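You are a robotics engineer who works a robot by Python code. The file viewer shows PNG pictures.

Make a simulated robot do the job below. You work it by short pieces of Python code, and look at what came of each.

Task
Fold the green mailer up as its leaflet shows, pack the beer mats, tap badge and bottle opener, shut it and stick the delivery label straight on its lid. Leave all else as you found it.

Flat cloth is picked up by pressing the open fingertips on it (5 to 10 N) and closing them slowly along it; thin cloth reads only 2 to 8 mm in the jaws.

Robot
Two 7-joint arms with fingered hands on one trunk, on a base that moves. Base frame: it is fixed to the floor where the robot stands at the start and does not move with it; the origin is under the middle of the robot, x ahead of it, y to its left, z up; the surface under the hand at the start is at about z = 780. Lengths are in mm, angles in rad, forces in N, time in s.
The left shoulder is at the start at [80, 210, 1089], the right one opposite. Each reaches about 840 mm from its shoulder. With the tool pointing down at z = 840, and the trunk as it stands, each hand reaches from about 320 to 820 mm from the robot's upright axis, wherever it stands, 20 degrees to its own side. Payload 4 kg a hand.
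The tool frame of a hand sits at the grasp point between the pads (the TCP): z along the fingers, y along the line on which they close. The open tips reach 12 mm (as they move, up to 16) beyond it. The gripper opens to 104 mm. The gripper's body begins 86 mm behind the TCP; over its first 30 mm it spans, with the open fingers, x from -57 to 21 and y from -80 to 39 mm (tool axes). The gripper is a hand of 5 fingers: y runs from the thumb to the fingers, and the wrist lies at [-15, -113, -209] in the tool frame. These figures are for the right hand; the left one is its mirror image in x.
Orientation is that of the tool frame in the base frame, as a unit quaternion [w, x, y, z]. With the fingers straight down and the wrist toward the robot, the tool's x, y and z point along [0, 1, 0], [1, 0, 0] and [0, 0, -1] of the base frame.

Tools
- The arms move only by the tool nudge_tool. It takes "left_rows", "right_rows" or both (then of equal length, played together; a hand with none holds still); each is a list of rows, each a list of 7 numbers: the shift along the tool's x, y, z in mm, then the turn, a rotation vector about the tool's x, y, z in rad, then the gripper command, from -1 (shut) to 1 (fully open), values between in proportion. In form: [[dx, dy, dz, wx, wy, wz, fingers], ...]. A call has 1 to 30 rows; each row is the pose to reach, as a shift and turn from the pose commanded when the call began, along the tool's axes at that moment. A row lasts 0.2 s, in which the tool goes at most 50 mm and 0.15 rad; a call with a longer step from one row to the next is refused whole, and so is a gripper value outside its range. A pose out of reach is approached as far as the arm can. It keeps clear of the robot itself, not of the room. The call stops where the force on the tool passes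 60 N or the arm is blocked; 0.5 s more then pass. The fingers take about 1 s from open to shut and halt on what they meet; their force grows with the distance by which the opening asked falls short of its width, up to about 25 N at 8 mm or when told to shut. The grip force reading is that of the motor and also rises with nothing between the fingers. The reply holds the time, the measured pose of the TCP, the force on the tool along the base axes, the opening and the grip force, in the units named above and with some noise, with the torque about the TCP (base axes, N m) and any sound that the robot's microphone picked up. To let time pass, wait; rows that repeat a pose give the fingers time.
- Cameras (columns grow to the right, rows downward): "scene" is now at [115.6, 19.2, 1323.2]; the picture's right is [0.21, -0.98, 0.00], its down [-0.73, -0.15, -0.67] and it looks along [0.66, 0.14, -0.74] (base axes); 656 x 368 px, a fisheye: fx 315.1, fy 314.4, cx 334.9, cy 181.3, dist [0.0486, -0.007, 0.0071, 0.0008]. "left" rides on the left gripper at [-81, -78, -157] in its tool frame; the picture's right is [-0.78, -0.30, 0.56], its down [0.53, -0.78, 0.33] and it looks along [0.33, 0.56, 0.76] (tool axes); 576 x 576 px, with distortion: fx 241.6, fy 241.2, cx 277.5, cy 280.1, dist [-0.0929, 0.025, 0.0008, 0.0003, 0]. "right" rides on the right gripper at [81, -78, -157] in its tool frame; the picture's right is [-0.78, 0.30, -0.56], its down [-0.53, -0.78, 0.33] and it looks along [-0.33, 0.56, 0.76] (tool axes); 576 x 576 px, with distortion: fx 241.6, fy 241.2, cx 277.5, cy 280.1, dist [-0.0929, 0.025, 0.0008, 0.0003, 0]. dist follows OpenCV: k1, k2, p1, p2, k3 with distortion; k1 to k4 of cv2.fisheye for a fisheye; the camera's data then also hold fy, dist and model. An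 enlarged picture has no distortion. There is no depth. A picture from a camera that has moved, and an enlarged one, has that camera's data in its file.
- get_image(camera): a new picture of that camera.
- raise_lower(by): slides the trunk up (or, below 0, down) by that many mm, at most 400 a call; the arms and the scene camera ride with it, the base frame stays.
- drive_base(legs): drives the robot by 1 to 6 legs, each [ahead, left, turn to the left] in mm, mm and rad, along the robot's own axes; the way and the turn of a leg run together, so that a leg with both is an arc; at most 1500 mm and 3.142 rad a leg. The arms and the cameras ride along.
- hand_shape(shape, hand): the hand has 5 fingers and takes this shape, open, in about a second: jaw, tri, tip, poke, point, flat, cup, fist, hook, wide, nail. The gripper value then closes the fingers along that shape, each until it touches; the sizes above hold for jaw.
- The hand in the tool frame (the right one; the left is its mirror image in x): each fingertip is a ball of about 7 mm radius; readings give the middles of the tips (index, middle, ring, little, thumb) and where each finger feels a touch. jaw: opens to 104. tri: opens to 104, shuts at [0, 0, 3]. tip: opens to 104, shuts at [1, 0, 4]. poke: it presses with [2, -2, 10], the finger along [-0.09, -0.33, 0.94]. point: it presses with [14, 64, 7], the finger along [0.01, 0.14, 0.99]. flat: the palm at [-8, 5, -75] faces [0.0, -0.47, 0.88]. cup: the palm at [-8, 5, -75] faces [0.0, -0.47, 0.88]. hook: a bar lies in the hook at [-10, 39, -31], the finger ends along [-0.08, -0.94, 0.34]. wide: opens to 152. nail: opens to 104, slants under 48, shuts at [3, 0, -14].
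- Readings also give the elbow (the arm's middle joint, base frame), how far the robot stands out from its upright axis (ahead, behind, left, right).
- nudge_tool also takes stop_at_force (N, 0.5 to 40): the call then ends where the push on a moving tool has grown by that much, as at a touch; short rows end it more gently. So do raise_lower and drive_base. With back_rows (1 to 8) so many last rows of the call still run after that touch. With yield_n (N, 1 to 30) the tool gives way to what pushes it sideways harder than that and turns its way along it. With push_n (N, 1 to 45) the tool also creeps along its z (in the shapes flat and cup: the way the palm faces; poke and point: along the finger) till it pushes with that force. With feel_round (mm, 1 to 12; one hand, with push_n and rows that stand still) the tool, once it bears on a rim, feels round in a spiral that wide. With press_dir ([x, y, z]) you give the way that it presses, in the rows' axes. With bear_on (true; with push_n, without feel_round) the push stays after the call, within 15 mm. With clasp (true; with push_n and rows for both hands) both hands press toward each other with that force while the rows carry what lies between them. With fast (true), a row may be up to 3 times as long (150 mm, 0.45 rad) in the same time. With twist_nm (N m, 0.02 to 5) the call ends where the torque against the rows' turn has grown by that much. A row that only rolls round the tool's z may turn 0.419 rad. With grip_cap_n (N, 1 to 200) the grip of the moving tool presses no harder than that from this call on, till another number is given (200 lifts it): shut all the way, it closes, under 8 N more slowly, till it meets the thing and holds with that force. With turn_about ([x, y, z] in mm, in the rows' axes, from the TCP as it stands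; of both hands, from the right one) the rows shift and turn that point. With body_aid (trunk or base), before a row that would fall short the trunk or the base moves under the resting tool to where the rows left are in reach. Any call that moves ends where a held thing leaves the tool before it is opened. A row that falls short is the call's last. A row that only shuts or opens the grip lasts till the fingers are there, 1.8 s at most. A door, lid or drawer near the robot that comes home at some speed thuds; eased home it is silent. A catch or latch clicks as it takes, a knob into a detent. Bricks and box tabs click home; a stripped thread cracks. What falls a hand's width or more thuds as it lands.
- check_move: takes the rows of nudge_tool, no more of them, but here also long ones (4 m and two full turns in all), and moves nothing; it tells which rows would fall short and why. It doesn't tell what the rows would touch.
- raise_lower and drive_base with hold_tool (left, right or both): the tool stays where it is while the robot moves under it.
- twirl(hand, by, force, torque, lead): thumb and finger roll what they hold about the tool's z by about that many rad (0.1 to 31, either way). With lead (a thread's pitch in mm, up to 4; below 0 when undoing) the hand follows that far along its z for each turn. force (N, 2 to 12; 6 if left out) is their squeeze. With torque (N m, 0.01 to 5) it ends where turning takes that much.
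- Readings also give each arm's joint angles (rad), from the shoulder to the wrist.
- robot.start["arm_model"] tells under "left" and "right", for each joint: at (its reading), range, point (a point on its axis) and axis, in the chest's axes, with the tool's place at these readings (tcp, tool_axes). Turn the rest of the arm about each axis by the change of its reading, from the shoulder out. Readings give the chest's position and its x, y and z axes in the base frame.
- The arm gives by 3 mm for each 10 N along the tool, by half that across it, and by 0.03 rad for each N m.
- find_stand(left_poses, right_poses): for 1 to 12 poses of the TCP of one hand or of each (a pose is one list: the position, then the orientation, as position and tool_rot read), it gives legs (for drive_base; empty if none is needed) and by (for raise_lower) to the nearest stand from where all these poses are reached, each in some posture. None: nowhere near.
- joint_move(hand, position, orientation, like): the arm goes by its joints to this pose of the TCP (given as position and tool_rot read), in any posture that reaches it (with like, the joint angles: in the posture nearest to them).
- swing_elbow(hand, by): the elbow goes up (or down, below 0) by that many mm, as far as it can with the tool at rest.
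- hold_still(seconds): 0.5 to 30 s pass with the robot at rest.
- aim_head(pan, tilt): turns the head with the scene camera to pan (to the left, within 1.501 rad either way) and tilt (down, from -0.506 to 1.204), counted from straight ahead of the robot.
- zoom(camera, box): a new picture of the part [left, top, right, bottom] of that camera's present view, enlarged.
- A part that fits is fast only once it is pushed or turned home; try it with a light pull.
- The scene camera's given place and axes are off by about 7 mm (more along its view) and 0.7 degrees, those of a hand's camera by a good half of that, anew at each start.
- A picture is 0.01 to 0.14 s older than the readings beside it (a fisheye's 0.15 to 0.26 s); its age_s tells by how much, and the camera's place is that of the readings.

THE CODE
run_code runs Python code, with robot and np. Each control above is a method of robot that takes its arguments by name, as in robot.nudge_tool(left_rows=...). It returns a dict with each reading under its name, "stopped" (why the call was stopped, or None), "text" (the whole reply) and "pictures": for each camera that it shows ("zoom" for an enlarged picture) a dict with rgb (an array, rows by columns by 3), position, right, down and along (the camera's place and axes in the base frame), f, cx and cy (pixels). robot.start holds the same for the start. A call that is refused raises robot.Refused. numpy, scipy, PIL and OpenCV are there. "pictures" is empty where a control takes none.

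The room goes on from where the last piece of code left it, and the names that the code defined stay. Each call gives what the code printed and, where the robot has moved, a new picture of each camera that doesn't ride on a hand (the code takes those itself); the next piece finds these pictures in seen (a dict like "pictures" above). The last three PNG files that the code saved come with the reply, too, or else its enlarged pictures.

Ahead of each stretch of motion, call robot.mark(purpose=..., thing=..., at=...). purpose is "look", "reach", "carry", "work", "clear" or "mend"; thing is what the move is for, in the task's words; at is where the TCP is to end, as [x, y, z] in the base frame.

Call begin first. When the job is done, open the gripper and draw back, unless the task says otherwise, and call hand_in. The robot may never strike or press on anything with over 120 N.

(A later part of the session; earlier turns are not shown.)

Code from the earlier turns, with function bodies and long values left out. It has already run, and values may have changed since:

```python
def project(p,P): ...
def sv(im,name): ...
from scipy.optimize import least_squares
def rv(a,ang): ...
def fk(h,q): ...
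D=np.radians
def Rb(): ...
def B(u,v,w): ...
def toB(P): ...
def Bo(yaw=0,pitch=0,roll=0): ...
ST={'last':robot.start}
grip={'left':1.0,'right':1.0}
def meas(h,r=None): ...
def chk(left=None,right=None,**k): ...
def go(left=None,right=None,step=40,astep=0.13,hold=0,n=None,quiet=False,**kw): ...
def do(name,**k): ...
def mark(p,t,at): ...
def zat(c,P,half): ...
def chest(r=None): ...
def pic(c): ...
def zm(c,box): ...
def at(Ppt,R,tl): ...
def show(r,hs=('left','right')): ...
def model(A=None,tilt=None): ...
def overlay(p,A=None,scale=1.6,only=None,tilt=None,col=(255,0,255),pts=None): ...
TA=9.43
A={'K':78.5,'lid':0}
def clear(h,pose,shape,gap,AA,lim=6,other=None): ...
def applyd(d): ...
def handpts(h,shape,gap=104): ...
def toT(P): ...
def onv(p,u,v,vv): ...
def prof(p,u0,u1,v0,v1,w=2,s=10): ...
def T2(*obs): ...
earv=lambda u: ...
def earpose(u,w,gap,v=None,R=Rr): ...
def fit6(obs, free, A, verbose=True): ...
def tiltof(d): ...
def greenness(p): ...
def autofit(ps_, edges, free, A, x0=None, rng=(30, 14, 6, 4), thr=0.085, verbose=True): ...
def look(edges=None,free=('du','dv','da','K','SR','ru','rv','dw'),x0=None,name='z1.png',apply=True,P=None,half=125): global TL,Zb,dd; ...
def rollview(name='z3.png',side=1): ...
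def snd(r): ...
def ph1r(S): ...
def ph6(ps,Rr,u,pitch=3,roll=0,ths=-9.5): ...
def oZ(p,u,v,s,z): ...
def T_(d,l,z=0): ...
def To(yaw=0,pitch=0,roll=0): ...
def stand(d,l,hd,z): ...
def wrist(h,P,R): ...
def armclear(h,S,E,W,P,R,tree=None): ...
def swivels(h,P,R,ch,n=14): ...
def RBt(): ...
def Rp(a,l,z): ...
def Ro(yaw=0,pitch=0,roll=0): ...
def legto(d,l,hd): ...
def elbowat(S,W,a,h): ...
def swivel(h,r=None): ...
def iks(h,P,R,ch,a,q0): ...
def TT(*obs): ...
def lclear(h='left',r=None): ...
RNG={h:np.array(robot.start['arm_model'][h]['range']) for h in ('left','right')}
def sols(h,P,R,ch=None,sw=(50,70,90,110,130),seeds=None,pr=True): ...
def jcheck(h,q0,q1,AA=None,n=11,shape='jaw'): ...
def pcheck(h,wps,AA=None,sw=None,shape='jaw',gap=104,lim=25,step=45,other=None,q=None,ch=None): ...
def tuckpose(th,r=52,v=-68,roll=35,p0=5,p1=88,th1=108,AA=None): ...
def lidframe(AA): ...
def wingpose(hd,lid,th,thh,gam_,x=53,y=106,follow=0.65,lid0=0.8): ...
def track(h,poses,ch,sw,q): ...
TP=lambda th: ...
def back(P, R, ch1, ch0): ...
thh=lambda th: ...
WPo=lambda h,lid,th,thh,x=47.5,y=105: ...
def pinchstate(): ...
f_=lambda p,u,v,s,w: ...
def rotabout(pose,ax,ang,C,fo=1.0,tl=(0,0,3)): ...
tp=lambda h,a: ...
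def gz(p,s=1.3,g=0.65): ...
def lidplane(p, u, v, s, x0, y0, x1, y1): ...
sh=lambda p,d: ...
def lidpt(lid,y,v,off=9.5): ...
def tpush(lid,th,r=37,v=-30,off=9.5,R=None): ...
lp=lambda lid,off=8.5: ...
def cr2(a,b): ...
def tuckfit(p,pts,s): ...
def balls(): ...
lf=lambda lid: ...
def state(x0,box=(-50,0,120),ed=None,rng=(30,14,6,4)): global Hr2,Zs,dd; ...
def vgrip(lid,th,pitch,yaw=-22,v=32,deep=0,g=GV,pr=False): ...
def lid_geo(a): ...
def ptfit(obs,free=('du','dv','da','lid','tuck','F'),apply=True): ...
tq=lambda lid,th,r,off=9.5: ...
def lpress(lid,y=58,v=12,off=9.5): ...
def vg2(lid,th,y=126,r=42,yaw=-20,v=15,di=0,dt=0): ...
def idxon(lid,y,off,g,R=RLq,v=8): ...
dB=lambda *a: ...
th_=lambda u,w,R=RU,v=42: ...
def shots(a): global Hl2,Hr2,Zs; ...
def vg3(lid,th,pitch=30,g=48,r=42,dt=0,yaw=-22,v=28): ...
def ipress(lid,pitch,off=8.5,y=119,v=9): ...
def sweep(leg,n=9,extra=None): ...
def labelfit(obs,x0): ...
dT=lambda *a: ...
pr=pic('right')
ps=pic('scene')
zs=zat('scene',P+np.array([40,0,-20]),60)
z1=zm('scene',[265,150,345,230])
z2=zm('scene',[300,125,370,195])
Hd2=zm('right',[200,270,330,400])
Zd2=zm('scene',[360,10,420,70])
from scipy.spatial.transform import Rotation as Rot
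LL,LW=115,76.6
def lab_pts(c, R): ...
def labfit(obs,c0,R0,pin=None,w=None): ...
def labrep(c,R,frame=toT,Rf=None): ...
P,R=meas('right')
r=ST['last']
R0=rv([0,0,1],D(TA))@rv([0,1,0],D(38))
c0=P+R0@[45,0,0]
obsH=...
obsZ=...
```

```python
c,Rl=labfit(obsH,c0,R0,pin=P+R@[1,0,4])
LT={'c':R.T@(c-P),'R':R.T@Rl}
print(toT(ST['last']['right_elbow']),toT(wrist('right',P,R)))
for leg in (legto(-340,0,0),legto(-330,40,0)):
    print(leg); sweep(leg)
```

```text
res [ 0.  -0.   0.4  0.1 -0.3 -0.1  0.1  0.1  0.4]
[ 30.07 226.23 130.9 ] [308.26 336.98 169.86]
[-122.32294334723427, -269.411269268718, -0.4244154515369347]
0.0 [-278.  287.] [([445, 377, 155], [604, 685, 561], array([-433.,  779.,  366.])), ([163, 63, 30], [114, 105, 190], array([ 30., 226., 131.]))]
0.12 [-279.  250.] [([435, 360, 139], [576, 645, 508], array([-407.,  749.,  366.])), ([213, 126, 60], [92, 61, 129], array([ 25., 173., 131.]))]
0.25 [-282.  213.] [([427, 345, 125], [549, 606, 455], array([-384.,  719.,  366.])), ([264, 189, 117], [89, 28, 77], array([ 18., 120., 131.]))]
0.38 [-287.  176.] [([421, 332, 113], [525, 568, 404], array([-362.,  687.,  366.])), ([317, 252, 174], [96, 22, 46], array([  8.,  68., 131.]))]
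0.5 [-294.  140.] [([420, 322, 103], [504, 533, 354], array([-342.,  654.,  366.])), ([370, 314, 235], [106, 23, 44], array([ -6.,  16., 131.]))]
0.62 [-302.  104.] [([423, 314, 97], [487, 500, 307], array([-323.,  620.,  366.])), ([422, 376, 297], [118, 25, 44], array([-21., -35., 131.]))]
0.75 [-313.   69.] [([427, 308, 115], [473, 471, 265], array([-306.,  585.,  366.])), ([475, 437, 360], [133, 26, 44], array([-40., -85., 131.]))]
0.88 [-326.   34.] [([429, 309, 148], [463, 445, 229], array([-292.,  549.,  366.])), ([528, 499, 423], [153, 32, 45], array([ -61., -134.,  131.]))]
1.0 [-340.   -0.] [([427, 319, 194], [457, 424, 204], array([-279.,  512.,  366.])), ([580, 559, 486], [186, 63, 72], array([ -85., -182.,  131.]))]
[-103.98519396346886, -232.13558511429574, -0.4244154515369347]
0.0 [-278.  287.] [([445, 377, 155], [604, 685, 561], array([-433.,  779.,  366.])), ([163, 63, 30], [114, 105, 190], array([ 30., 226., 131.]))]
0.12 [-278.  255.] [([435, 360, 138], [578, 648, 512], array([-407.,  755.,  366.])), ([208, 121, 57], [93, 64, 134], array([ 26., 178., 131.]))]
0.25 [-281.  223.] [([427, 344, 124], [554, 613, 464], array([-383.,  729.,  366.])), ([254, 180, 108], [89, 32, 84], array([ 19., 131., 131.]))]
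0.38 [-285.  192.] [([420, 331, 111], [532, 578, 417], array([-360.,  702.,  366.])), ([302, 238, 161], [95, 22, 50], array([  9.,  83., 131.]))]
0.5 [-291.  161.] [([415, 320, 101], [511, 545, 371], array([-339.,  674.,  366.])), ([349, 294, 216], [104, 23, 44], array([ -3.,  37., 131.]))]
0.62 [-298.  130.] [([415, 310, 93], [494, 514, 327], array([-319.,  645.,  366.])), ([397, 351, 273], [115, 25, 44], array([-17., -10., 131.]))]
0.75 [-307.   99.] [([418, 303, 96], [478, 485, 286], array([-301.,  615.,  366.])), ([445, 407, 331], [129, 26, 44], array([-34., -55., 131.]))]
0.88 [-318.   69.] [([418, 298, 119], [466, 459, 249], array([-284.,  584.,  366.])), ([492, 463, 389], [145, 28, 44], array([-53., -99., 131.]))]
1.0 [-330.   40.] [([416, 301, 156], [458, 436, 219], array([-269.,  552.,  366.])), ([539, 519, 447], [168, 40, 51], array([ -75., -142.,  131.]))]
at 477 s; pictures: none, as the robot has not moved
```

```python
def Rhand(th,yaw=0): return Rb()@rv([0,0,1],D(yaw))@rv([0,1,0],D(th))@LT['R'].T
def lowpts(h,P,R,shape,gap,n=6):
    nm,C,rad=handpts(h,shape,gap); W=np.array([toB(x) for x in C@R.T+P]); d={}
    for k,w,r_ in zip(nm,W,rad):
        if k not in d or w[2]-r_<d[k][2]: d[k]=np.r_[w[:2],w[2]-r_].round(0)
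    return {k:v.tolist() for k,v in d.items()}
for th in (25,30,35.7,42,48):
    Rr=Rhand(th); print(th,lowpts('right',B(-42,-20,100),Rr,'tip',2)); print('   ',clear('right',(B(-42,-20,100),Rr),'tip',2,A,lim=15),'| open10',clear('right',(B(-42,-20,100),Rr),'tip',12,A,lim=15))
for st in ((-340,0,0),(-330,40,0),(-320,30,-8)):
    ch1=stand(*st,1153); print(st)
    print(' right'); sols('right',B(-42,-20,100),Rhand(35.7),ch=ch1,seeds=[ST['last']['right_joint angles']])
    for o in ((-60,10,0),(-45,15,0),(-75,15,0)):
        print(' left',o); sols('left',B(45,-20,92),Bo(*o),ch=ch1,sw=(70,90,110),seeds=[ST['last']['left_joint angles']])
print(swivel('right'),swivel('left'),ST['last']['left_joint angles'])
```

```text
25 {'idx': [-40.0, -14.0, 101.0], 'mid': [-63.0, -51.0, 96.0], 'ring': [-56.0, -64.0, 89.0], 'lit': [-55.0, -79.0, 85.0], 'th': [-124.0, -75.0, 58.0], 'palm': [-156.0, -126.0, 41.0], 'wrist': [-226.0, -158.0, -11.0], 'cam': [-202.0, -106.0, 59.0]}
    lit/F:15 th/F:-9 palm/F:11 palm/eFR:13 ring/lid:11 lit/lid:8 th/lid:-5 ring/tuck:13 lit/tuck:10 th/tuck:-5 wrist/table:-11 | open10 lit/F:15 th/F:-11 palm/F:11 palm/eFR:13 ring/lid:11 lit/lid:8 th/lid:-7 ring/tuck:13 lit/tuck:10 th/tuck:-7 wrist/table:-11
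30 {'idx': [-39.0, -14.0, 101.0], 'mid': [-60.0, -49.0, 97.0], 'ring': [-57.0, -64.0, 90.0], 'lit': [-55.0, -79.0, 87.0], 'th': [-125.0, -75.0, 65.0], 'palm': [-159.0, -126.0, 51.0], 'wrist': [-231.0, -158.0, 5.0], 'cam': [-204.0, -106.0, 73.0]}
    th/F:-5 ring/lid:12 lit/lid:9 th/lid:-2 ring/tuck:15 lit/tuck:12 th/tuck:-2 wrist/table:6 | open10 th/F:-7 ring/lid:12 lit/lid:9 th/lid:-4 ring/tuck:15 lit/tuck:12 th/tuck:-4 wrist/table:6
35.7 {'idx': [-38.0, -14.0, 101.0], 'mid': [-59.0, -49.0, 99.0], 'ring': [-57.0, -64.0, 92.0], 'lit': [-56.0, -79.0, 88.0], 'th': [-126.0, -75.0, 74.0], 'palm': [-161.0, -126.0, 63.0], 'wrist': [-234.0, -158.0, 24.0], 'cam': [-205.0, -106.0, 89.0]}
    th/F:-1 ring/lid:14 lit/lid:10 th/lid:1 lit/tuck:14 th/tuck:1 | open10 th/F:-3 ring/lid:14 lit/lid:10 th/lid:-1 lit/tuck:14 th/tuck:-1
42 {'idx': [-37.0, -14.0, 100.0], 'mid': [-58.0, -49.0, 101.0], 'ring': [-57.0, -64.0, 93.0], 'lit': [-56.0, -79.0, 89.0], 'th': [-84.0, -42.0, 82.0], 'palm': [-161.0, -126.0, 76.0], 'wrist': [-236.0, -158.0, 45.0], 'cam': [-204.0, -106.0, 107.0]}
    th/F:4 lit/lid:12 th/lid:5 th/tuck:5 | open10 th/F:2 lit/lid:12 th/lid:2 th/tuck:2
48 {'idx': [-37.0, -14.0, 100.0], 'mid': [-57.0, -49.0, 103.0], 'ring': [-56.0, -64.0, 95.0], 'lit': [-56.0, -79.0, 91.0], 'th': [-71.0, -33.0, 85.0], 'palm': [-160.0, -126.0, 89.0], 'wrist': [-236.0, -158.0, 66.0], 'cam': [-202.0, -106.0, 124.0]}
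    th/F:8 lit/lid:13 th/lid:7 th/tuck:8 | open10 th/F:6 lit/lid:13 th/lid:4 th/tuck:5
(-340, 0, 0)
 right
  sw 70 [ 0.54  1.18 -2.42  1.57 -1.12 -1.34  2.93] margin 0.07 [730, 525, 421]
  sw 90 [ 0.73  1.   -2.26  1.57 -1.34 -1.11  2.85] margin 0.15 [734, 525, 421]
  sw 110 [ 0.91  0.8  -2.13  1.57 -1.57 -0.87  2.81] margin 0.19 [734, 525, 421]
  sw 130 [-2.04 -0.59  1.11  1.57 -1.86 -0.62  2.87] margin -0.17 [733, 525, 421]
 left (-60, 10, 0)
  sw 70 [ 0.3   1.57 -1.97  1.05  2.37 -0.52 -0.8 ] margin 0.49 [200, 179, 249]
  sw 90 [ 0.35  1.4  -1.67  1.05  1.93 -0.67 -0.63] margin 0.76 [177, 164, 249]
  sw 110 [ 0.34  1.23 -1.36  1.05  1.59 -0.84 -0.58] margin 0.93 [167, 161, 249]
 left (-45, 15, 0)
  sw 70 [ 0.37  1.57 -1.99  1.26  1.63 -0.27  0.09] margin 0.58 [200, 183, 259]
  sw 90 [ 0.42  1.38 -1.71  1.26  1.38 -0.47  0.06] margin 0.78 [177, 168, 259]
  sw 110 [ 0.42  1.17 -1.43  1.26  1.19 -0.67 -0.05] margin 0.99 [165, 162, 259]
 left (-75, 15, 0)
  sw 70 [ 0.27  1.52 -1.97  0.84  2.76 -0.78 -1.37] margin 0.1 [194, 163, 226]
  sw 90 [ 0.3   1.38 -1.66  0.84  2.33 -0.86 -1.21] margin 0.53 [177, 154, 226]
  sw 110 [ 0.29  1.24 -1.33  0.84  1.95 -0.98 -1.11] margin 0.81 [169, 153, 226]
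(-330, 40, 0)
 right
  sw 110 [-2.02 -0.81  0.95  1.62 -1.73 -0.79  2.93] margin -0.15 [696, 525, 421]
  sw 130 [-1.8  -0.59  1.02  1.62 -2.08 -0.55  3.06] margin -0.06 [696, 525, 421]
 left (-60, 10, 0)
  sw 70 [ 0.22  1.57 -1.97  1.05  2.27 -0.48 -0.65] margin 0.59 [179, 164, 249]
  sw 90 [ 0.26  1.4  -1.67  1.05  1.84 -0.64 -0.5 ] margin 0.76 [156, 148, 249]
  sw 110 [ 0.25  1.23 -1.36  1.05  1.51 -0.81 -0.47] margin 0.93 [145, 142, 249]
 left (-45, 15, 0)
  sw 70 [ 0.27  1.57 -1.99  1.26  1.38 -0.28  0.39] margin 0.58 [178, 168, 259]
  sw 90 [ 0.33  1.38 -1.71  1.26  1.23 -0.48  0.25] margin 0.78 [155, 149, 259]
  sw 110 [ 0.33  1.17 -1.43  1.26  1.08 -0.67  0.09] margin 0.99 [142, 142, 259]
 left (-75, 15, 0)
  sw 70 [ 0.2   1.52 -1.97  0.86  2.74 -0.71 -1.3 ] margin 0.12 [173, 148, 226]
  sw 90 [ 0.23  1.38 -1.66  0.86  2.29 -0.79 -1.12] margin 0.57 [155, 138, 226]
  sw 110 [ 0.22  1.23 -1.34  0.86  1.91 -0.92 -1.03] margin 0.83 [146, 135, 226]
(-320, 30, -8)
 right
  sw 70 [ 0.48  1.18 -2.41  1.55 -1.19 -1.28  2.98] margin 0.02 [721, 525, 421]
  sw 90 [ 0.67  1.   -2.25  1.55 -1.41 -1.05  2.91] margin 0.09 [722, 525, 421]
  sw 110 [ 0.84  0.8  -2.11  1.55 -1.66 -0.8   2.9 ] margin 0.1 [722, 525, 421]
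  sw 130 [-2.12 -0.59  1.14  1.55 -1.98 -0.57  2.99] margin -0.25 [722, 525, 421]
 left (-60, 10, 0)
  sw 70 [ 0.49  1.6  -1.97  1.28  2.11 -0.41 -0.5 ] margin 0.56 [160, 150, 249]
  sw 90 [ 0.55  1.4  -1.7   1.28  1.71 -0.61 -0.36] margin 0.76 [133, 128, 249]
  sw 110 [ 0.55  1.19 -1.42  1.28  1.43 -0.82 -0.36] margin 0.97 [120, 120, 249]
 left (-45, 15, 0)
  sw 70 [ 0.53  1.6  -2.    1.46  1.06 -0.3   0.71] margin 0.56 [161, 154, 259]
  sw 90 [ 0.6   1.37 -1.75  1.46  1.07 -0.5   0.41] margin 0.79 [133, 131, 259]
  sw 110 [ 0.61  1.14 -1.49  1.46  0.98 -0.7   0.2 ] margin 1.02 [121, 124, 259]
 left (-75, 15, 0)
  sw 70 [ 0.48  1.56 -1.98  1.12  2.68 -0.6  -1.25] margin 0.18 [153, 135, 226]
  sw 90 [ 0.53  1.38 -1.69  1.12  2.21 -0.72 -1.02] margin 0.65 [130, 118, 226]
  sw 110 [ 0.53  1.19 -1.39  1.12  1.83 -0.89 -0.91] margin 0.97 [119, 114, 226]
-172 100 [1.59, 1.569, -1.164, 2.286, 1.606, -1.124, 0.312]
at 477 s; pictures: none, as the robot has not moved
```

```python
print(RNG['right'].round(2).tolist())
for st in ((-340,0,0),(-330,40,0),(-330,20,0)):
    ch1=stand(*st,1153); print(st)
    for a in (130,150,165,180,195):
        q,e=iks('right',B(-42,-20,100),Rhand(42),ch1,a,np.array([-0.5,0.5,0.2,1.6,1.5,0.3,-1.2]))
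        p,r_,pts=fk('right',q); E=ch1[1]@pts[3]+ch1[0]
        print('  ',a,q.round(2),e,'elbow',toT(E).round(0),'margin',round(min((q-RNG['right'][:,0]).min(),(RNG['right'][:,1]-q).min()),2))
ch1=stand(-335,20,0,1153); ch0=chest()
P,R=meas('right')
Pm=T_(450,430,225)
wp=[(Pm,R,-1),(*back(B(-42,-20,185),Rhand(42),ch1,ch0),-1),(*back(B(-42,-20,100),Rhand(42),ch1,ch0),-1)]
chk(right=wp)
```

```text
[[-1.87, 1.87], [-1.15, 2.16], [-2.57, 2.57], [0.03, 2.57], [-2.86, 2.86], [-2.01, 2.01], [-3.0, 3.0]]
(-340, 0, 0)
   130 [ 1.11  0.61 -2.02  1.64  4.66 -0.54 -3.58] 0 elbow [-199. -379.  132.] margin -1.8
   150 [-1.81 -0.38  1.16  1.64  4.29 -0.29 -3.43] 0 elbow [-252. -331.   97.] margin -1.43
   165 [-1.5  -0.2   1.05  1.64  0.34  0.16  0.35] 0 elbow [-284. -279.   81.] margin 0.37
   180 [-0.28 -0.08  0.01  1.64  2.27 -0.21 -1.75] 0 elbow [-304. -223.   75.] margin 0.59
   195 [-2.18  0.2   2.1   1.64  1.81 -0.39 -1.45] 0 elbow [-316. -164.   81.] margin -0.31
(-330, 40, 0)
   130 [-1.79 -0.62  1.03  1.69  4.45 -0.44 -3.39] 0 elbow [-229. -353.  135.] margin -1.59
   150 [-1.51 -0.39  1.01  1.69  3.79 -0.22 -2.94] 0 elbow [-276. -294.   99.] margin -0.93
   165 [-1.12 -0.23  0.82  1.69  2.68 -0.2  -1.99] 0 elbow [-301. -238.   84.] margin 0.18
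   180 [-0.13 -0.14  0.01  1.69  2.02 -0.35 -1.48] 0 elbow [-313. -179.   79.] margin 0.84
   195 [ 0.88 -0.23 -0.81  1.69  1.72 -0.53 -1.35] 0 elbow [-315. -117.   84.] margin 0.88
(-330, 20, 0)
   130 [-1.89 -0.62  1.05  1.68  4.57 -0.5  -3.51] 0 elbow [-211. -370.  134.] margin -1.71
   150 [-1.62 -0.39  1.04  1.68  4.09 -0.26 -3.25] 0 elbow [-263. -315.   99.] margin -1.23
   165 [-1.24 -0.23  0.85  1.68 -0.06  0.17  0.75] 0 elbow [-292. -263.   84.] margin 0.63
   180 [-0.21 -0.13  0.01  1.68  2.14 -0.27 -1.61] 0 elbow [-309. -203.   78.] margin 0.72
   195 [ 0.84 -0.23 -0.85  1.68  1.77 -0.46 -1.4 ] 0 elbow [-317. -141.   84.] margin 0.89
every row is in reach
right fingertips at the last pose, as now bent (base frame): [[635.0, 592.0, 885.0], [626.0, 533.0, 898.0], [636.0, 520.0, 890.0], [644.0, 510.0, 885.0], [628.0, 587.0, 875.0]]
at 477 s; pictures: scene
```

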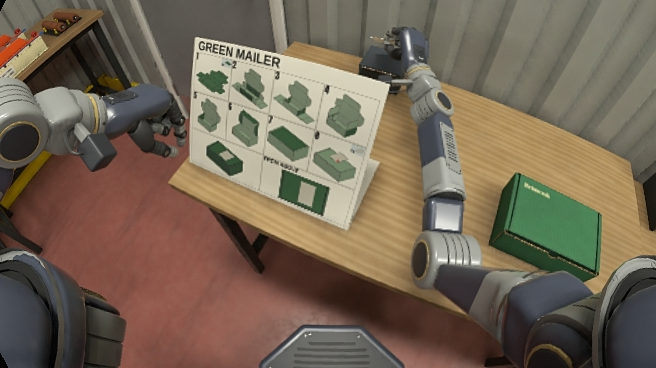

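```python
P,R=meas('right')
Rm=rv([0,0,1],D(6))@R; Pm=T_(462,440,228)
pcheck('right',[(Pm,Rm,-1)],shape='tip',gap=2,step=25,sw=-172)
```

```text
[224. 487. 199.] [-0.1   0.65  0.21  1.06  1.62 -0.3  -1.32] 0 [172, 84, 28] fa/lid 107 
[216. 469. 214.] [-0.07  0.63  0.22  1.16  1.43 -0.37 -1.1 ] 0 [178, 104, 36] fa/lid 100 
[209. 451. 228.] [-0.04  0.61  0.23  1.24  1.32 -0.46 -0.97] 0 [184, 119, 42] fa/lid 93
at 477 s; pictures: none, as the robot has not moved
```

```python
Pm=T_(480,440,228)
pcheck('right',[(Pm,Rm,-1)],shape='tip',gap=2,step=25,sw=-172)
mark('carry','delivery label',B(-42,-20,100))
r=go(right=[(Pm,Rm,-1)],step=22,astep=0.06)
leg=legto(-335,45,0); print(leg); sweep(leg)
print(r['right_touch'])
```

```text
[230. 487. 199.] [-0.09  0.67  0.21  1.03  1.66 -0.3  -1.36] 0 [170, 86, 33] fa/lid 107 
[228. 469. 214.] [-0.05  0.66  0.21  1.1   1.48 -0.38 -1.16] 0 [175, 107, 46] fa/lid 98 
[227. 452. 228.] [-0.01  0.66  0.21  1.15  1.38 -0.46 -1.04] 0 [180, 124, 55] fa/lid 90 
t 478.3 stopped: 
  right B [228.04 450.28 227.7 ] F_B [0.08 0.7  0.3 ] T [0.02, -0.02, 0.0] gap 2.6 gf 4.8 elbow [519. 258. 905.] q [ 0.21  0.66 -0.15  1.16  1.55 -0.34 -0.99]
   touch [[2.1, 0.5, 3.0], None, None, None, [1.0, -0.1, 3.5]] meanF None idx,thumb [230.42 454.49 231.42] [225.31 451.62 221.53] []
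[-107.84887551113988, -226.14982630894005, -0.4244154515369347]
0.0 [-278.  287.] [([444, 376, 154], [604, 685, 561], array([-433.,  780.,  368.])), ([216, 133, 57], [66, 52, 153], array([ 47., 161., 125.]))]
0.12 [-279.  256.] [([435, 360, 138], [579, 649, 513], array([-408.,  756.,  368.])), ([264, 187, 106], [67, 32, 112], array([ 39., 113., 125.]))]
0.25 [-282.  225.] [([427, 345, 125], [555, 614, 465], array([-385.,  731.,  368.])), ([313, 242, 161], [75, 32, 89], array([ 28.,  65., 125.]))]
0.38 [-287.  194.] [([421, 332, 113], [534, 580, 419], array([-362.,  705.,  368.])), ([362, 299, 218], [85, 35, 87], array([ 14.,  18., 125.]))]
0.5 [-293.  163.] [([417, 321, 103], [514, 548, 373], array([-342.,  677.,  368.])), ([410, 356, 276], [98, 38, 87], array([ -2., -28., 125.]))]
0.62 [-301.  133.] [([417, 312, 96], [497, 517, 330], array([-322.,  649.,  368.])), ([459, 414, 334], [114, 43, 87], array([-21., -74., 125.]))]
0.75 [-311.  103.] [([420, 305, 97], [482, 489, 289], array([-304.,  619.,  368.])), ([507, 471, 392], [132, 48, 87], array([ -42., -118.,  125.]))]
0.88 [-322.   74.] [([422, 301, 119], [471, 463, 252], array([-288.,  589.,  368.])), ([554, 528, 450], [161, 67, 94], array([ -65., -161.,  125.]))]
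1.0 [-335.   45.] [([421, 303, 154], [463, 440, 222], array([-274.,  558.,  368.])), ([601, 584, 507], [198, 102, 122], array([ -91., -203.,  125.]))]
[[2.1, 0.5, 3.0], None, None, None, [1.0, -0.1, 3.5]]
at 478 s; pictures: scene
```

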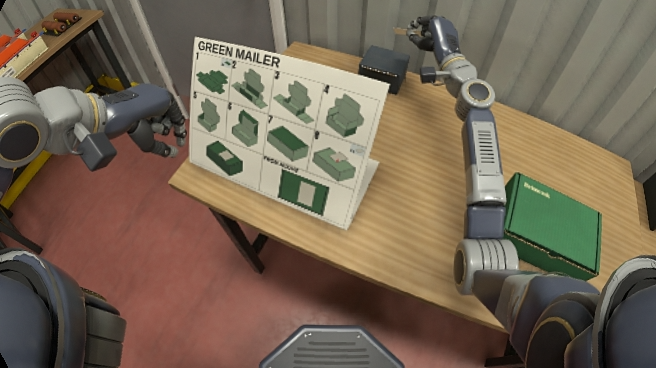

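```python
r=do('drive_base',legs=[leg]); show(r)
r2=do('aim_head',pan=-0.1,tilt=0.9) if False else None
c,h=RBt(); print(toT(c),np.degrees(h)-TA)
ps=pic('scene'); sv(overlay(ps,A,2),'a.png')
```

```text
t 480.5 stopped: 
  left B [-196.99  265.82  260.6 ] F_B [0.63 0.23 0.1 ] T [0.02, 0.0, -0.04] gap 3.9 gf 0.0 elbow [ 134.  597. 1145.] q [ 1.59  1.57 -1.16  2.29  1.61 -1.12  0.31]
   touch None meanF None idx,thumb [-188.74  261.42  257.66] [-205.72  269.84  256.32] []
  right B [ 196.98 -115.44  227.7 ] F_B [-0.57  0.26  0.2 ] T [-0.02, 0.0, 0.0] gap 2.6 gf 4.1 elbow [ 441. -117.  904.] q [ 0.21  0.65 -0.15  1.16  1.55 -0.34 -1.  ]
   touch [[1.6, 0.1, 3.1], None, None, None, [0.3, 0.5, 3.2]] meanF None idx,thumb [ 200.86 -112.58  231.44] [ 195.06 -113.11  221.53] []
[-333.28   51.4  -780.  ] 0.08109939917166642
at 481 s; pictures: scene, a.png
```

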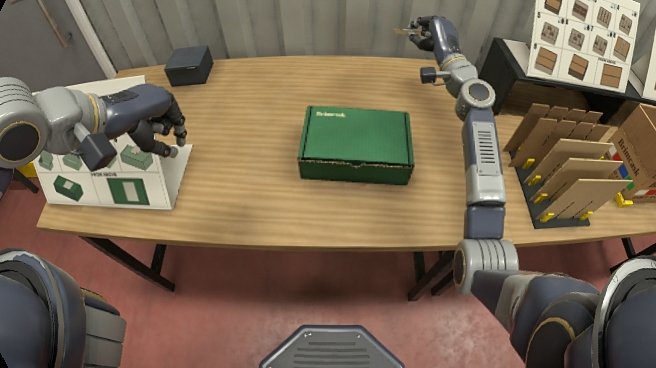

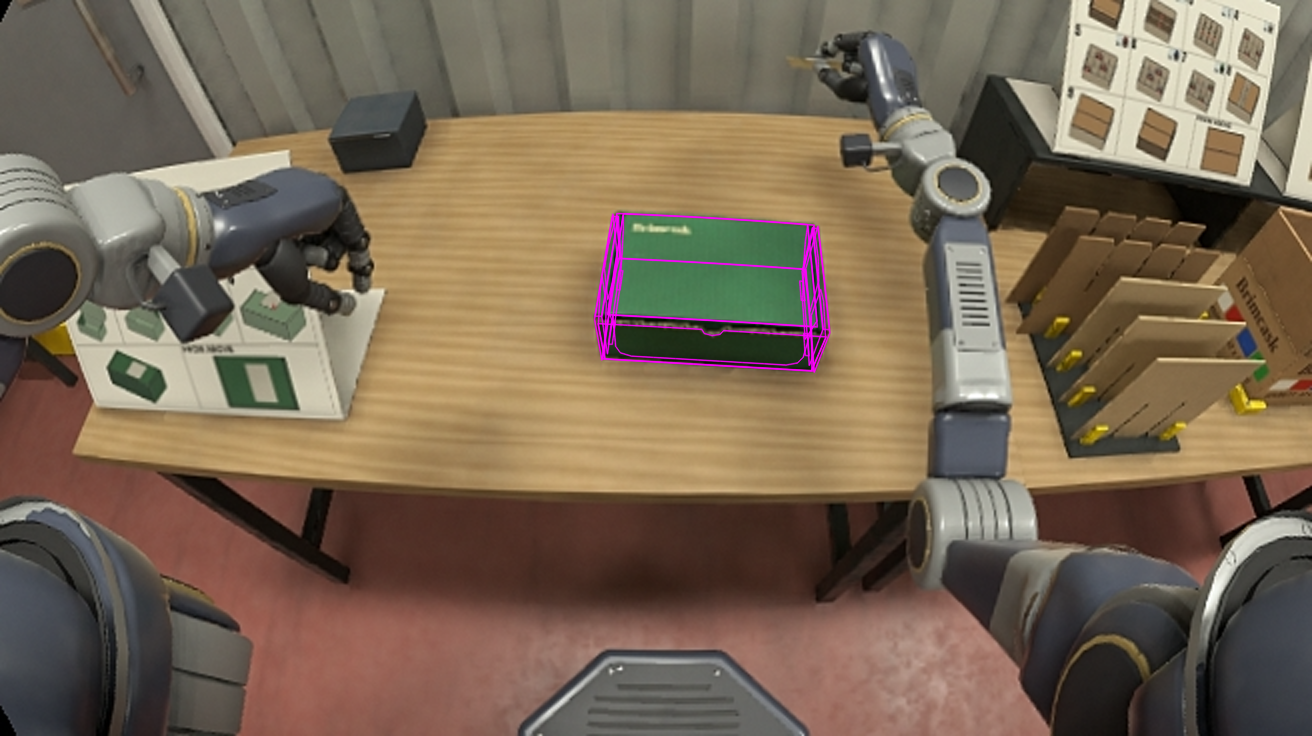

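```python
Zb=zat('scene',B(0,0,50),68); sv(gz(Zb,1.8,0.75),'a.png'); sv(overlay(Zb,A,1.8,only=['lid','F','s1L','s1R']),'b.png')
```

```text
at 481 s; pictures: a.png, b.png
```

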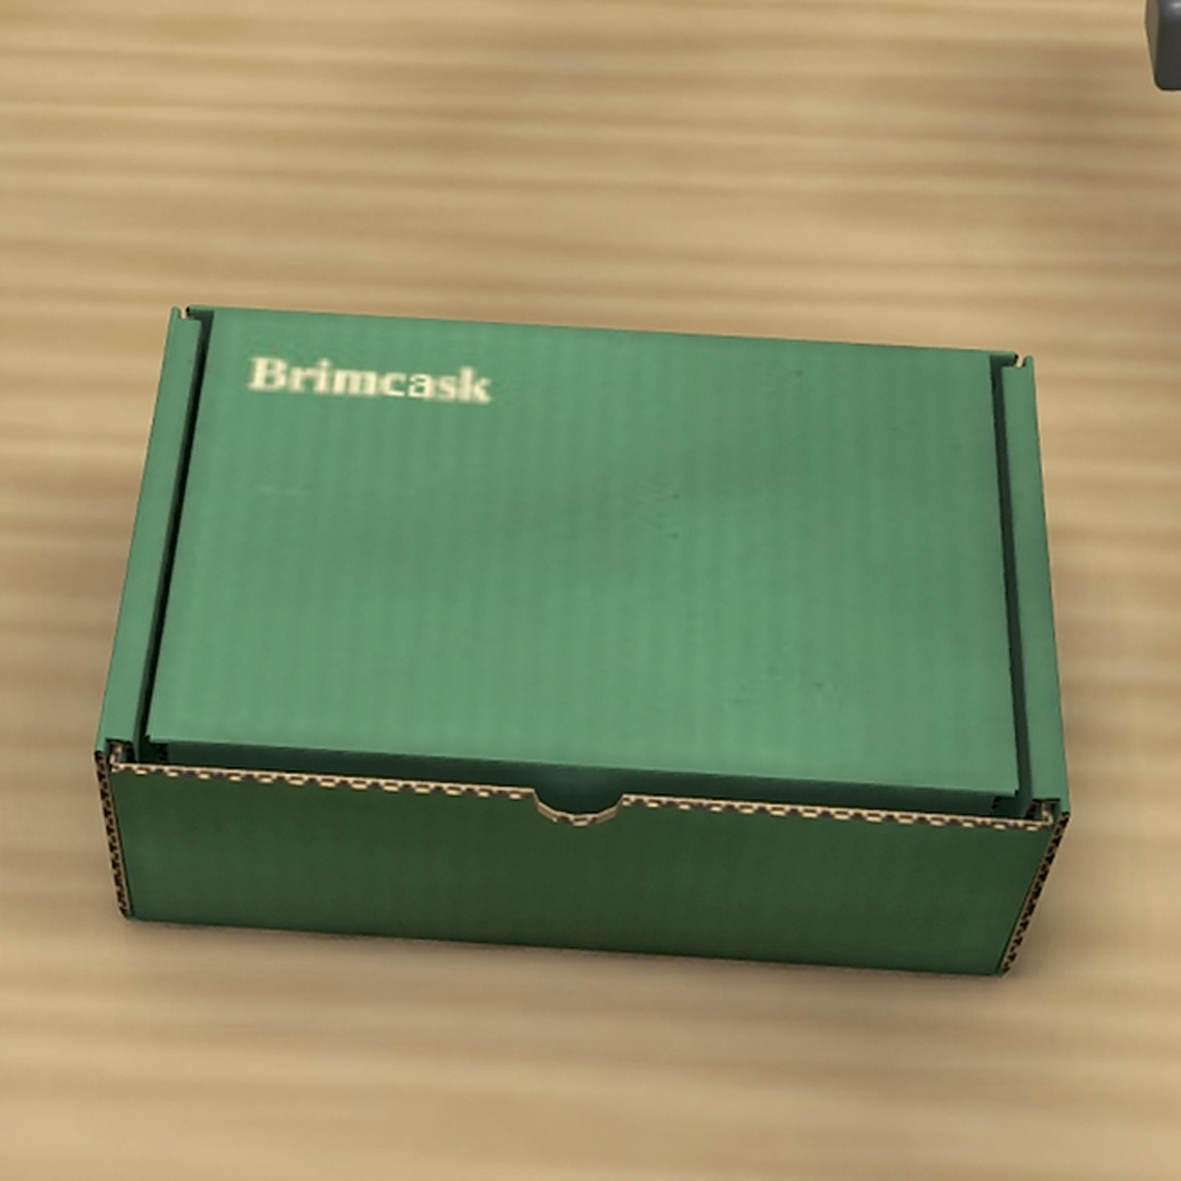

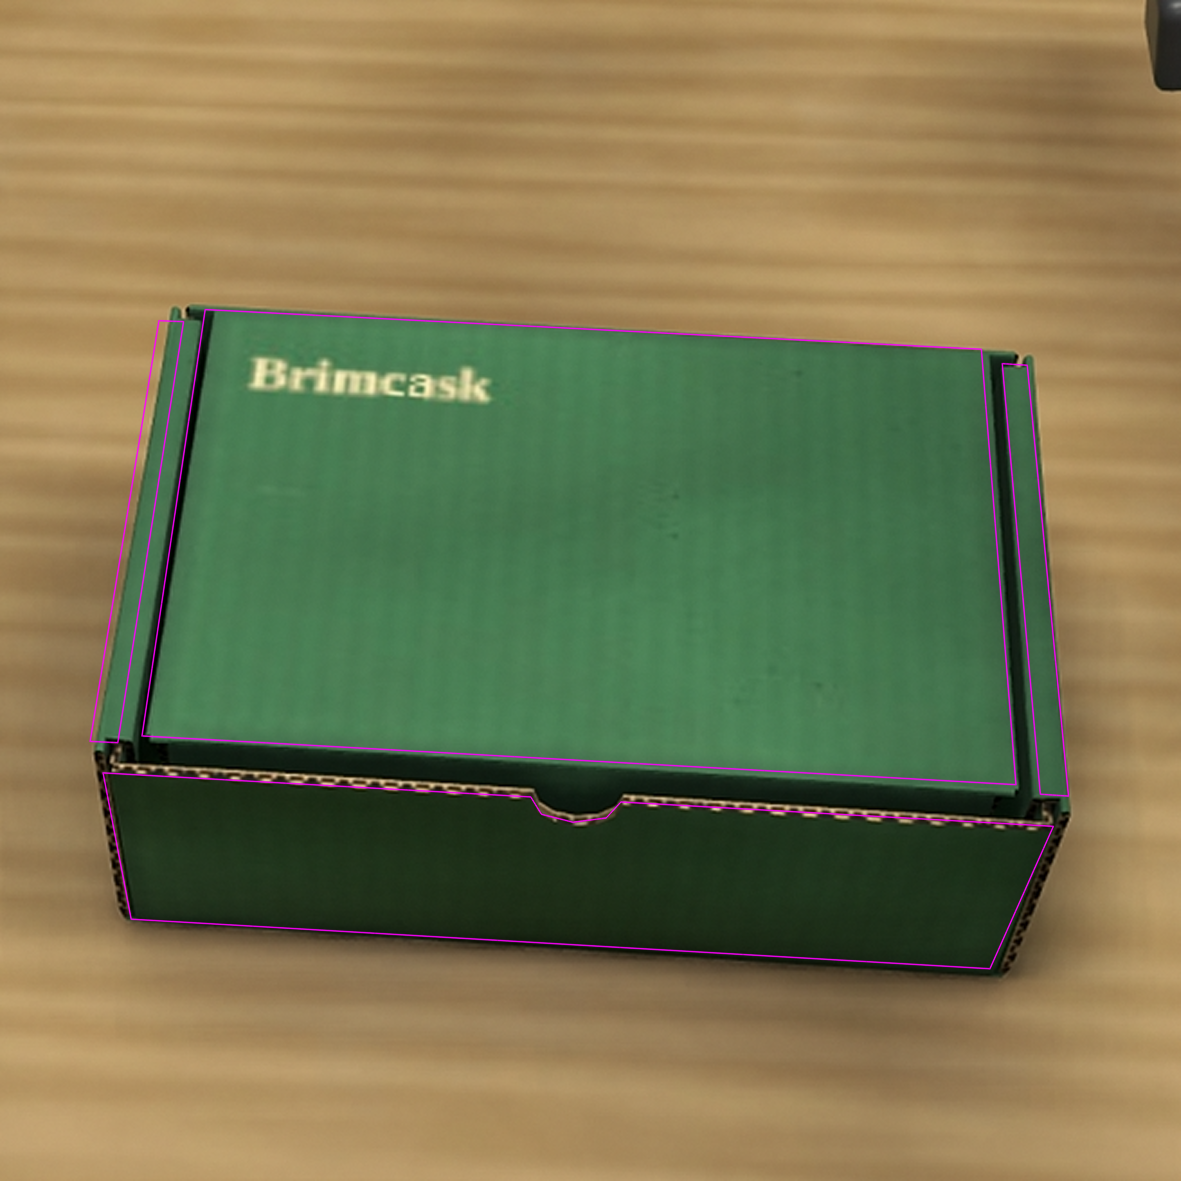

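```python
LC={'BL':(214,309),'BR':(989,352),'FL':(147,738),'FR':(1018,793)}
W={k:toB(oZ(Zb,*q,1.8,860.5)) for k,q in LC.items()}; print({k:v.round(1).tolist() for k,v in W.items()})
ang=lambda d: np.degrees(np.arctan2(d[1],d[0]))
print(ang(W['BL']-W['FL']),ang(W['BR']-W['FR']),ang(W['BL']-W['BR'])-90,ang(W['FL']-W['FR'])-90)
print({k:np.round(v,1).tolist() for k,v in model(A).items() if k=='lid'} and [toB(p).round(1).tolist() for p in model(A)['lid']])
```

```text
{'BL': [76.0, 105.0, 80.5], 'BR': [74.7, -109.5, 80.5], 'FL': [-74.6, 105.9, 80.5], 'FR': [-76.6, -107.5, 80.5]}
-0.35090057736389846 -0.7799781137952292 -0.35051310522010226 -0.5233955878493504
[[78.5, -108.0, 78.0], [-71.0, -108.0, 76.7], [-71.0, 108.0, 76.7], [78.5, 108.0, 78.0]]
at 481 s; pictures: none, as the robot has not moved
```

```python
applyd({'du':-2,'dv':-1.5,'da':-0.45})
LIDW=80.5; UC,VC=2.5,-20
def pinL(): return -LT['R'].T@LT['c']   # TCP in the label frame
def Rpose(inc,th,dz=0,du=0,dv=0,yaw=0):
    # TCP pose such that the label, inclined by inc, has its far edge on the lid
    far=B(UC+LL/2+du,VC+dv,LIDW+dz); Rl=Rb()@rv([0,0,1],D(yaw))@rv([0,1,0],D(inc))
    return far+Rl@(pinL()-[LL/2,0,0]), Rhand(th,yaw)
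print(pinL(),[toB(Rpose(i,42)[0]).round(1) for i in (42,30,20,11)])
RLo=Bo(-50,10,0)
PH,RH=Rpose(42,42,dz=10)
wr=[(B(30,-45,195),RH,-1),(PH,RH,-1)]
pcheck('right',wr+[(*Rpose(25,42),-1),(*Rpose(11,42),-1)],shape='tip',gap=2,sw=-175,lim=15)
PLh=B(55,45,135); PLp=at(B(42,-20,LIDW+3.5+7),RLo,[-2,6,3.5])
wl=[(B(-60,150,215),Bo(-38,9,0),grip['left']),(PLh,RLo,grip['left'])]
pcheck('left',wl+[(PLp,RLo,grip['left'])],shape='tip',gap=2,lim=10,other=('right',Rpose(11,42),'tip',2))
print(clear('left',(PLh,RLo),'tip',2,A,other=('right',(PH,RH),'tip',2)), toB(PLp+RLo@[-81,-78,-157]),toB(PLh+RLo@[-81,-78,-157]),grip)
chk(left=wl+[(PLp,RLo,grip['left'])],right=wr+[(*Rpose(11,42),-1)])
```

```text
[-45.95  -4.47   0.34] [array([-16.6, -24.5, 150. ]), array([-29.4, -24.5, 132.5]), array([-37.1, -24.5, 116.2]), array([-41.5, -24.5, 100.6])]
[159. -96. 220.] [ 0.    0.54  0.15  1.31  1.32 -0.47 -0.88] 0 [565, 562, 496] fa/lid 99 
[118. -80. 212.] [-0.05  0.42  0.19  1.46  1.25 -0.5  -0.77] 0 [568, 560, 489] fa/lid 102 
[ 78. -64. 204.] [-0.14  0.3   0.26  1.6   1.22 -0.53 -0.7 ] 0 [575, 556, 475] fa/lid 105 
[ 37. -48. 196.] [-0.31  0.19  0.4   1.72  1.21 -0.54 -0.66] 0 [586, 551, 453] fa/lid 111 
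[  2. -33. 174.] [-1.02  0.08  1.06  1.78  1.3  -0.48 -0.77] 0 [604, 539, 434] fa/lid 114 
[-25. -24. 142.] [-2.48  0.1   2.48  1.78  1.54 -0.43 -1.03] 0 [626, 532, 425] fa/lid 118 
[-41. -24. 101.] [-2.8   0.16  2.8   1.7   1.86 -0.45 -1.38] 0 [640, 531, 425] fa/lid 124 th/F:4 lit/lid:12 th/lid:5 th/tuck:5
[-165.  239.  250.] [ 1.4   1.55 -1.24  2.21  1.49 -1.1   0.35] 1 [382, 277, 165] fa/lid 420 
[-133.  212.  239.] [ 1.24  1.52 -1.3   2.11  1.42 -1.07  0.34] 1 [337, 249, 180] fa/lid 387 
[-101.  184.  229.] [ 1.09  1.51 -1.35  2.    1.38 -1.03  0.31] 1 [299, 223, 193] fa/lid 356 
[-69. 157. 218.] [ 0.95  1.49 -1.39  1.87  1.37 -0.99  0.24] 1 [264, 198, 198] fa/lid 326 
[-39. 131. 200.] [ 0.82  1.46 -1.43  1.74  1.36 -0.93  0.17] 0 [233, 174, 193] fa/lid 294 
[-11. 105. 181.] [ 0.7   1.43 -1.46  1.6   1.37 -0.88  0.09] 0 [207, 155, 188] fa/lid 263 
[ 18.  79. 161.] [ 0.58  1.41 -1.48  1.44  1.42 -0.82 -0.03] 0 [184, 140, 189] fa/lid 235 
[ 46.  53. 141.] [ 0.45  1.39 -1.49  1.25  1.5  -0.78 -0.18] 0 [164, 132, 199] fa/lid 209 
[ 49.  21. 118.] [ 0.36  1.35 -1.51  1.19  1.46 -0.73 -0.16] 0 [153, 137, 225] fa/lid 180 
[ 39. -14.  93.] [ 0.28  1.31 -1.54  1.18  1.36 -0.68 -0.06] 0 [147, 144, 257] fa/lid 153 idx/lid:5 th/lid:3
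 [-89.61  13.94 234.48] [-73.95  72.66 276.07] {'left': np.float64(-0.9230769230769231), 'right': np.float64(-1.0)}
every row is in reach
left fingertips at the last pose, as now bent (base frame): [[770.0, 113.0, 870.0], [761.0, 135.0, 918.0], [769.0, 149.0, 925.0], [775.0, 159.0, 932.0], [757.0, 126.0, 867.0]]
right fingertips at the last pose, as now bent (base frame): [[687.0, 104.0, 885.0], [655.0, 54.0, 899.0], [658.0, 38.0, 891.0], [661.0, 26.0, 886.0], [680.0, 103.0, 876.0]]
at 481 s; pictures: scene
```

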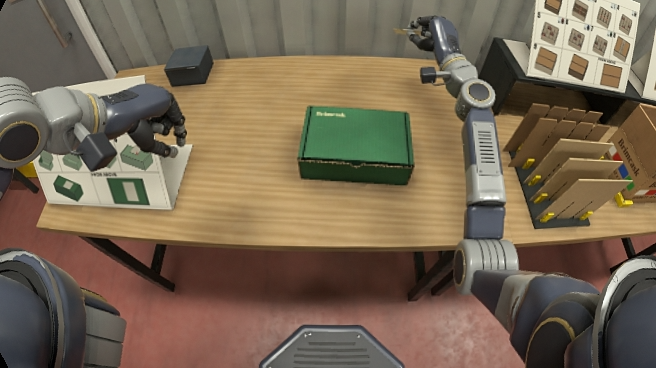

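```python
RLo=Bo(-50,5,0)
wl=[(B(-60,150,215),Bo(-38,7,0),grip['left']),(PLh,RLo,grip['left'])]
PH,RH=Rpose(42,42,dz=14)
wr=[(B(30,-45,197),RH,-1),(PH,RH,-1)]
mark('carry','delivery label',PH)
r=go(left=wl,right=wr,step=28,astep=0.08,hold=1)
Lh=zat('left',B(10,-15,100),170); Zh=zat('scene',B(0,0,90),60); Rh=zm('right',[170,250,360,440])
sv(gz(Lh,2,0.8),'a.png'); sv(gz(Zh,1.8,0.8),'b.png'); sv(gz(Rh,2,0.8),'c.png')
```

```text
t 483.7 stopped: 
  left B [ 52.35  45.37 132.3 ] F_B [ 0.17  0.69 -0.2 ] T [-0.01, -0.01, 0.03] gap 3.9 gf 0.1 elbow [ 451.  469. 1104.] q [ 0.35  1.4  -1.48  1.15  1.5  -0.86 -0.19]
   touch None meanF None idx,thumb [ 57.46  37.75 128.85] [ 46.3   53.12 128.57] []
  right B [-18.89 -23.6  165.2 ] F_B [ 0.7  -0.07 -0.9 ] T [-0.02, -0.01, 0.0] gap 2.0 gf 4.5 elbow [ 244. -114.  859.] q [ 0.2  -0.05 -0.24  1.82  1.4  -0.39 -0.83]
   touch [[2.1, 0.1, 2.9], None, None, None, [2.0, 0.0, 3.8]] meanF None idx,thumb [-15.15 -20.42 168.83] [-21.84 -21.13 159.5 ] []
at 484 s; pictures: scene, a.png, b.png, c.png
```

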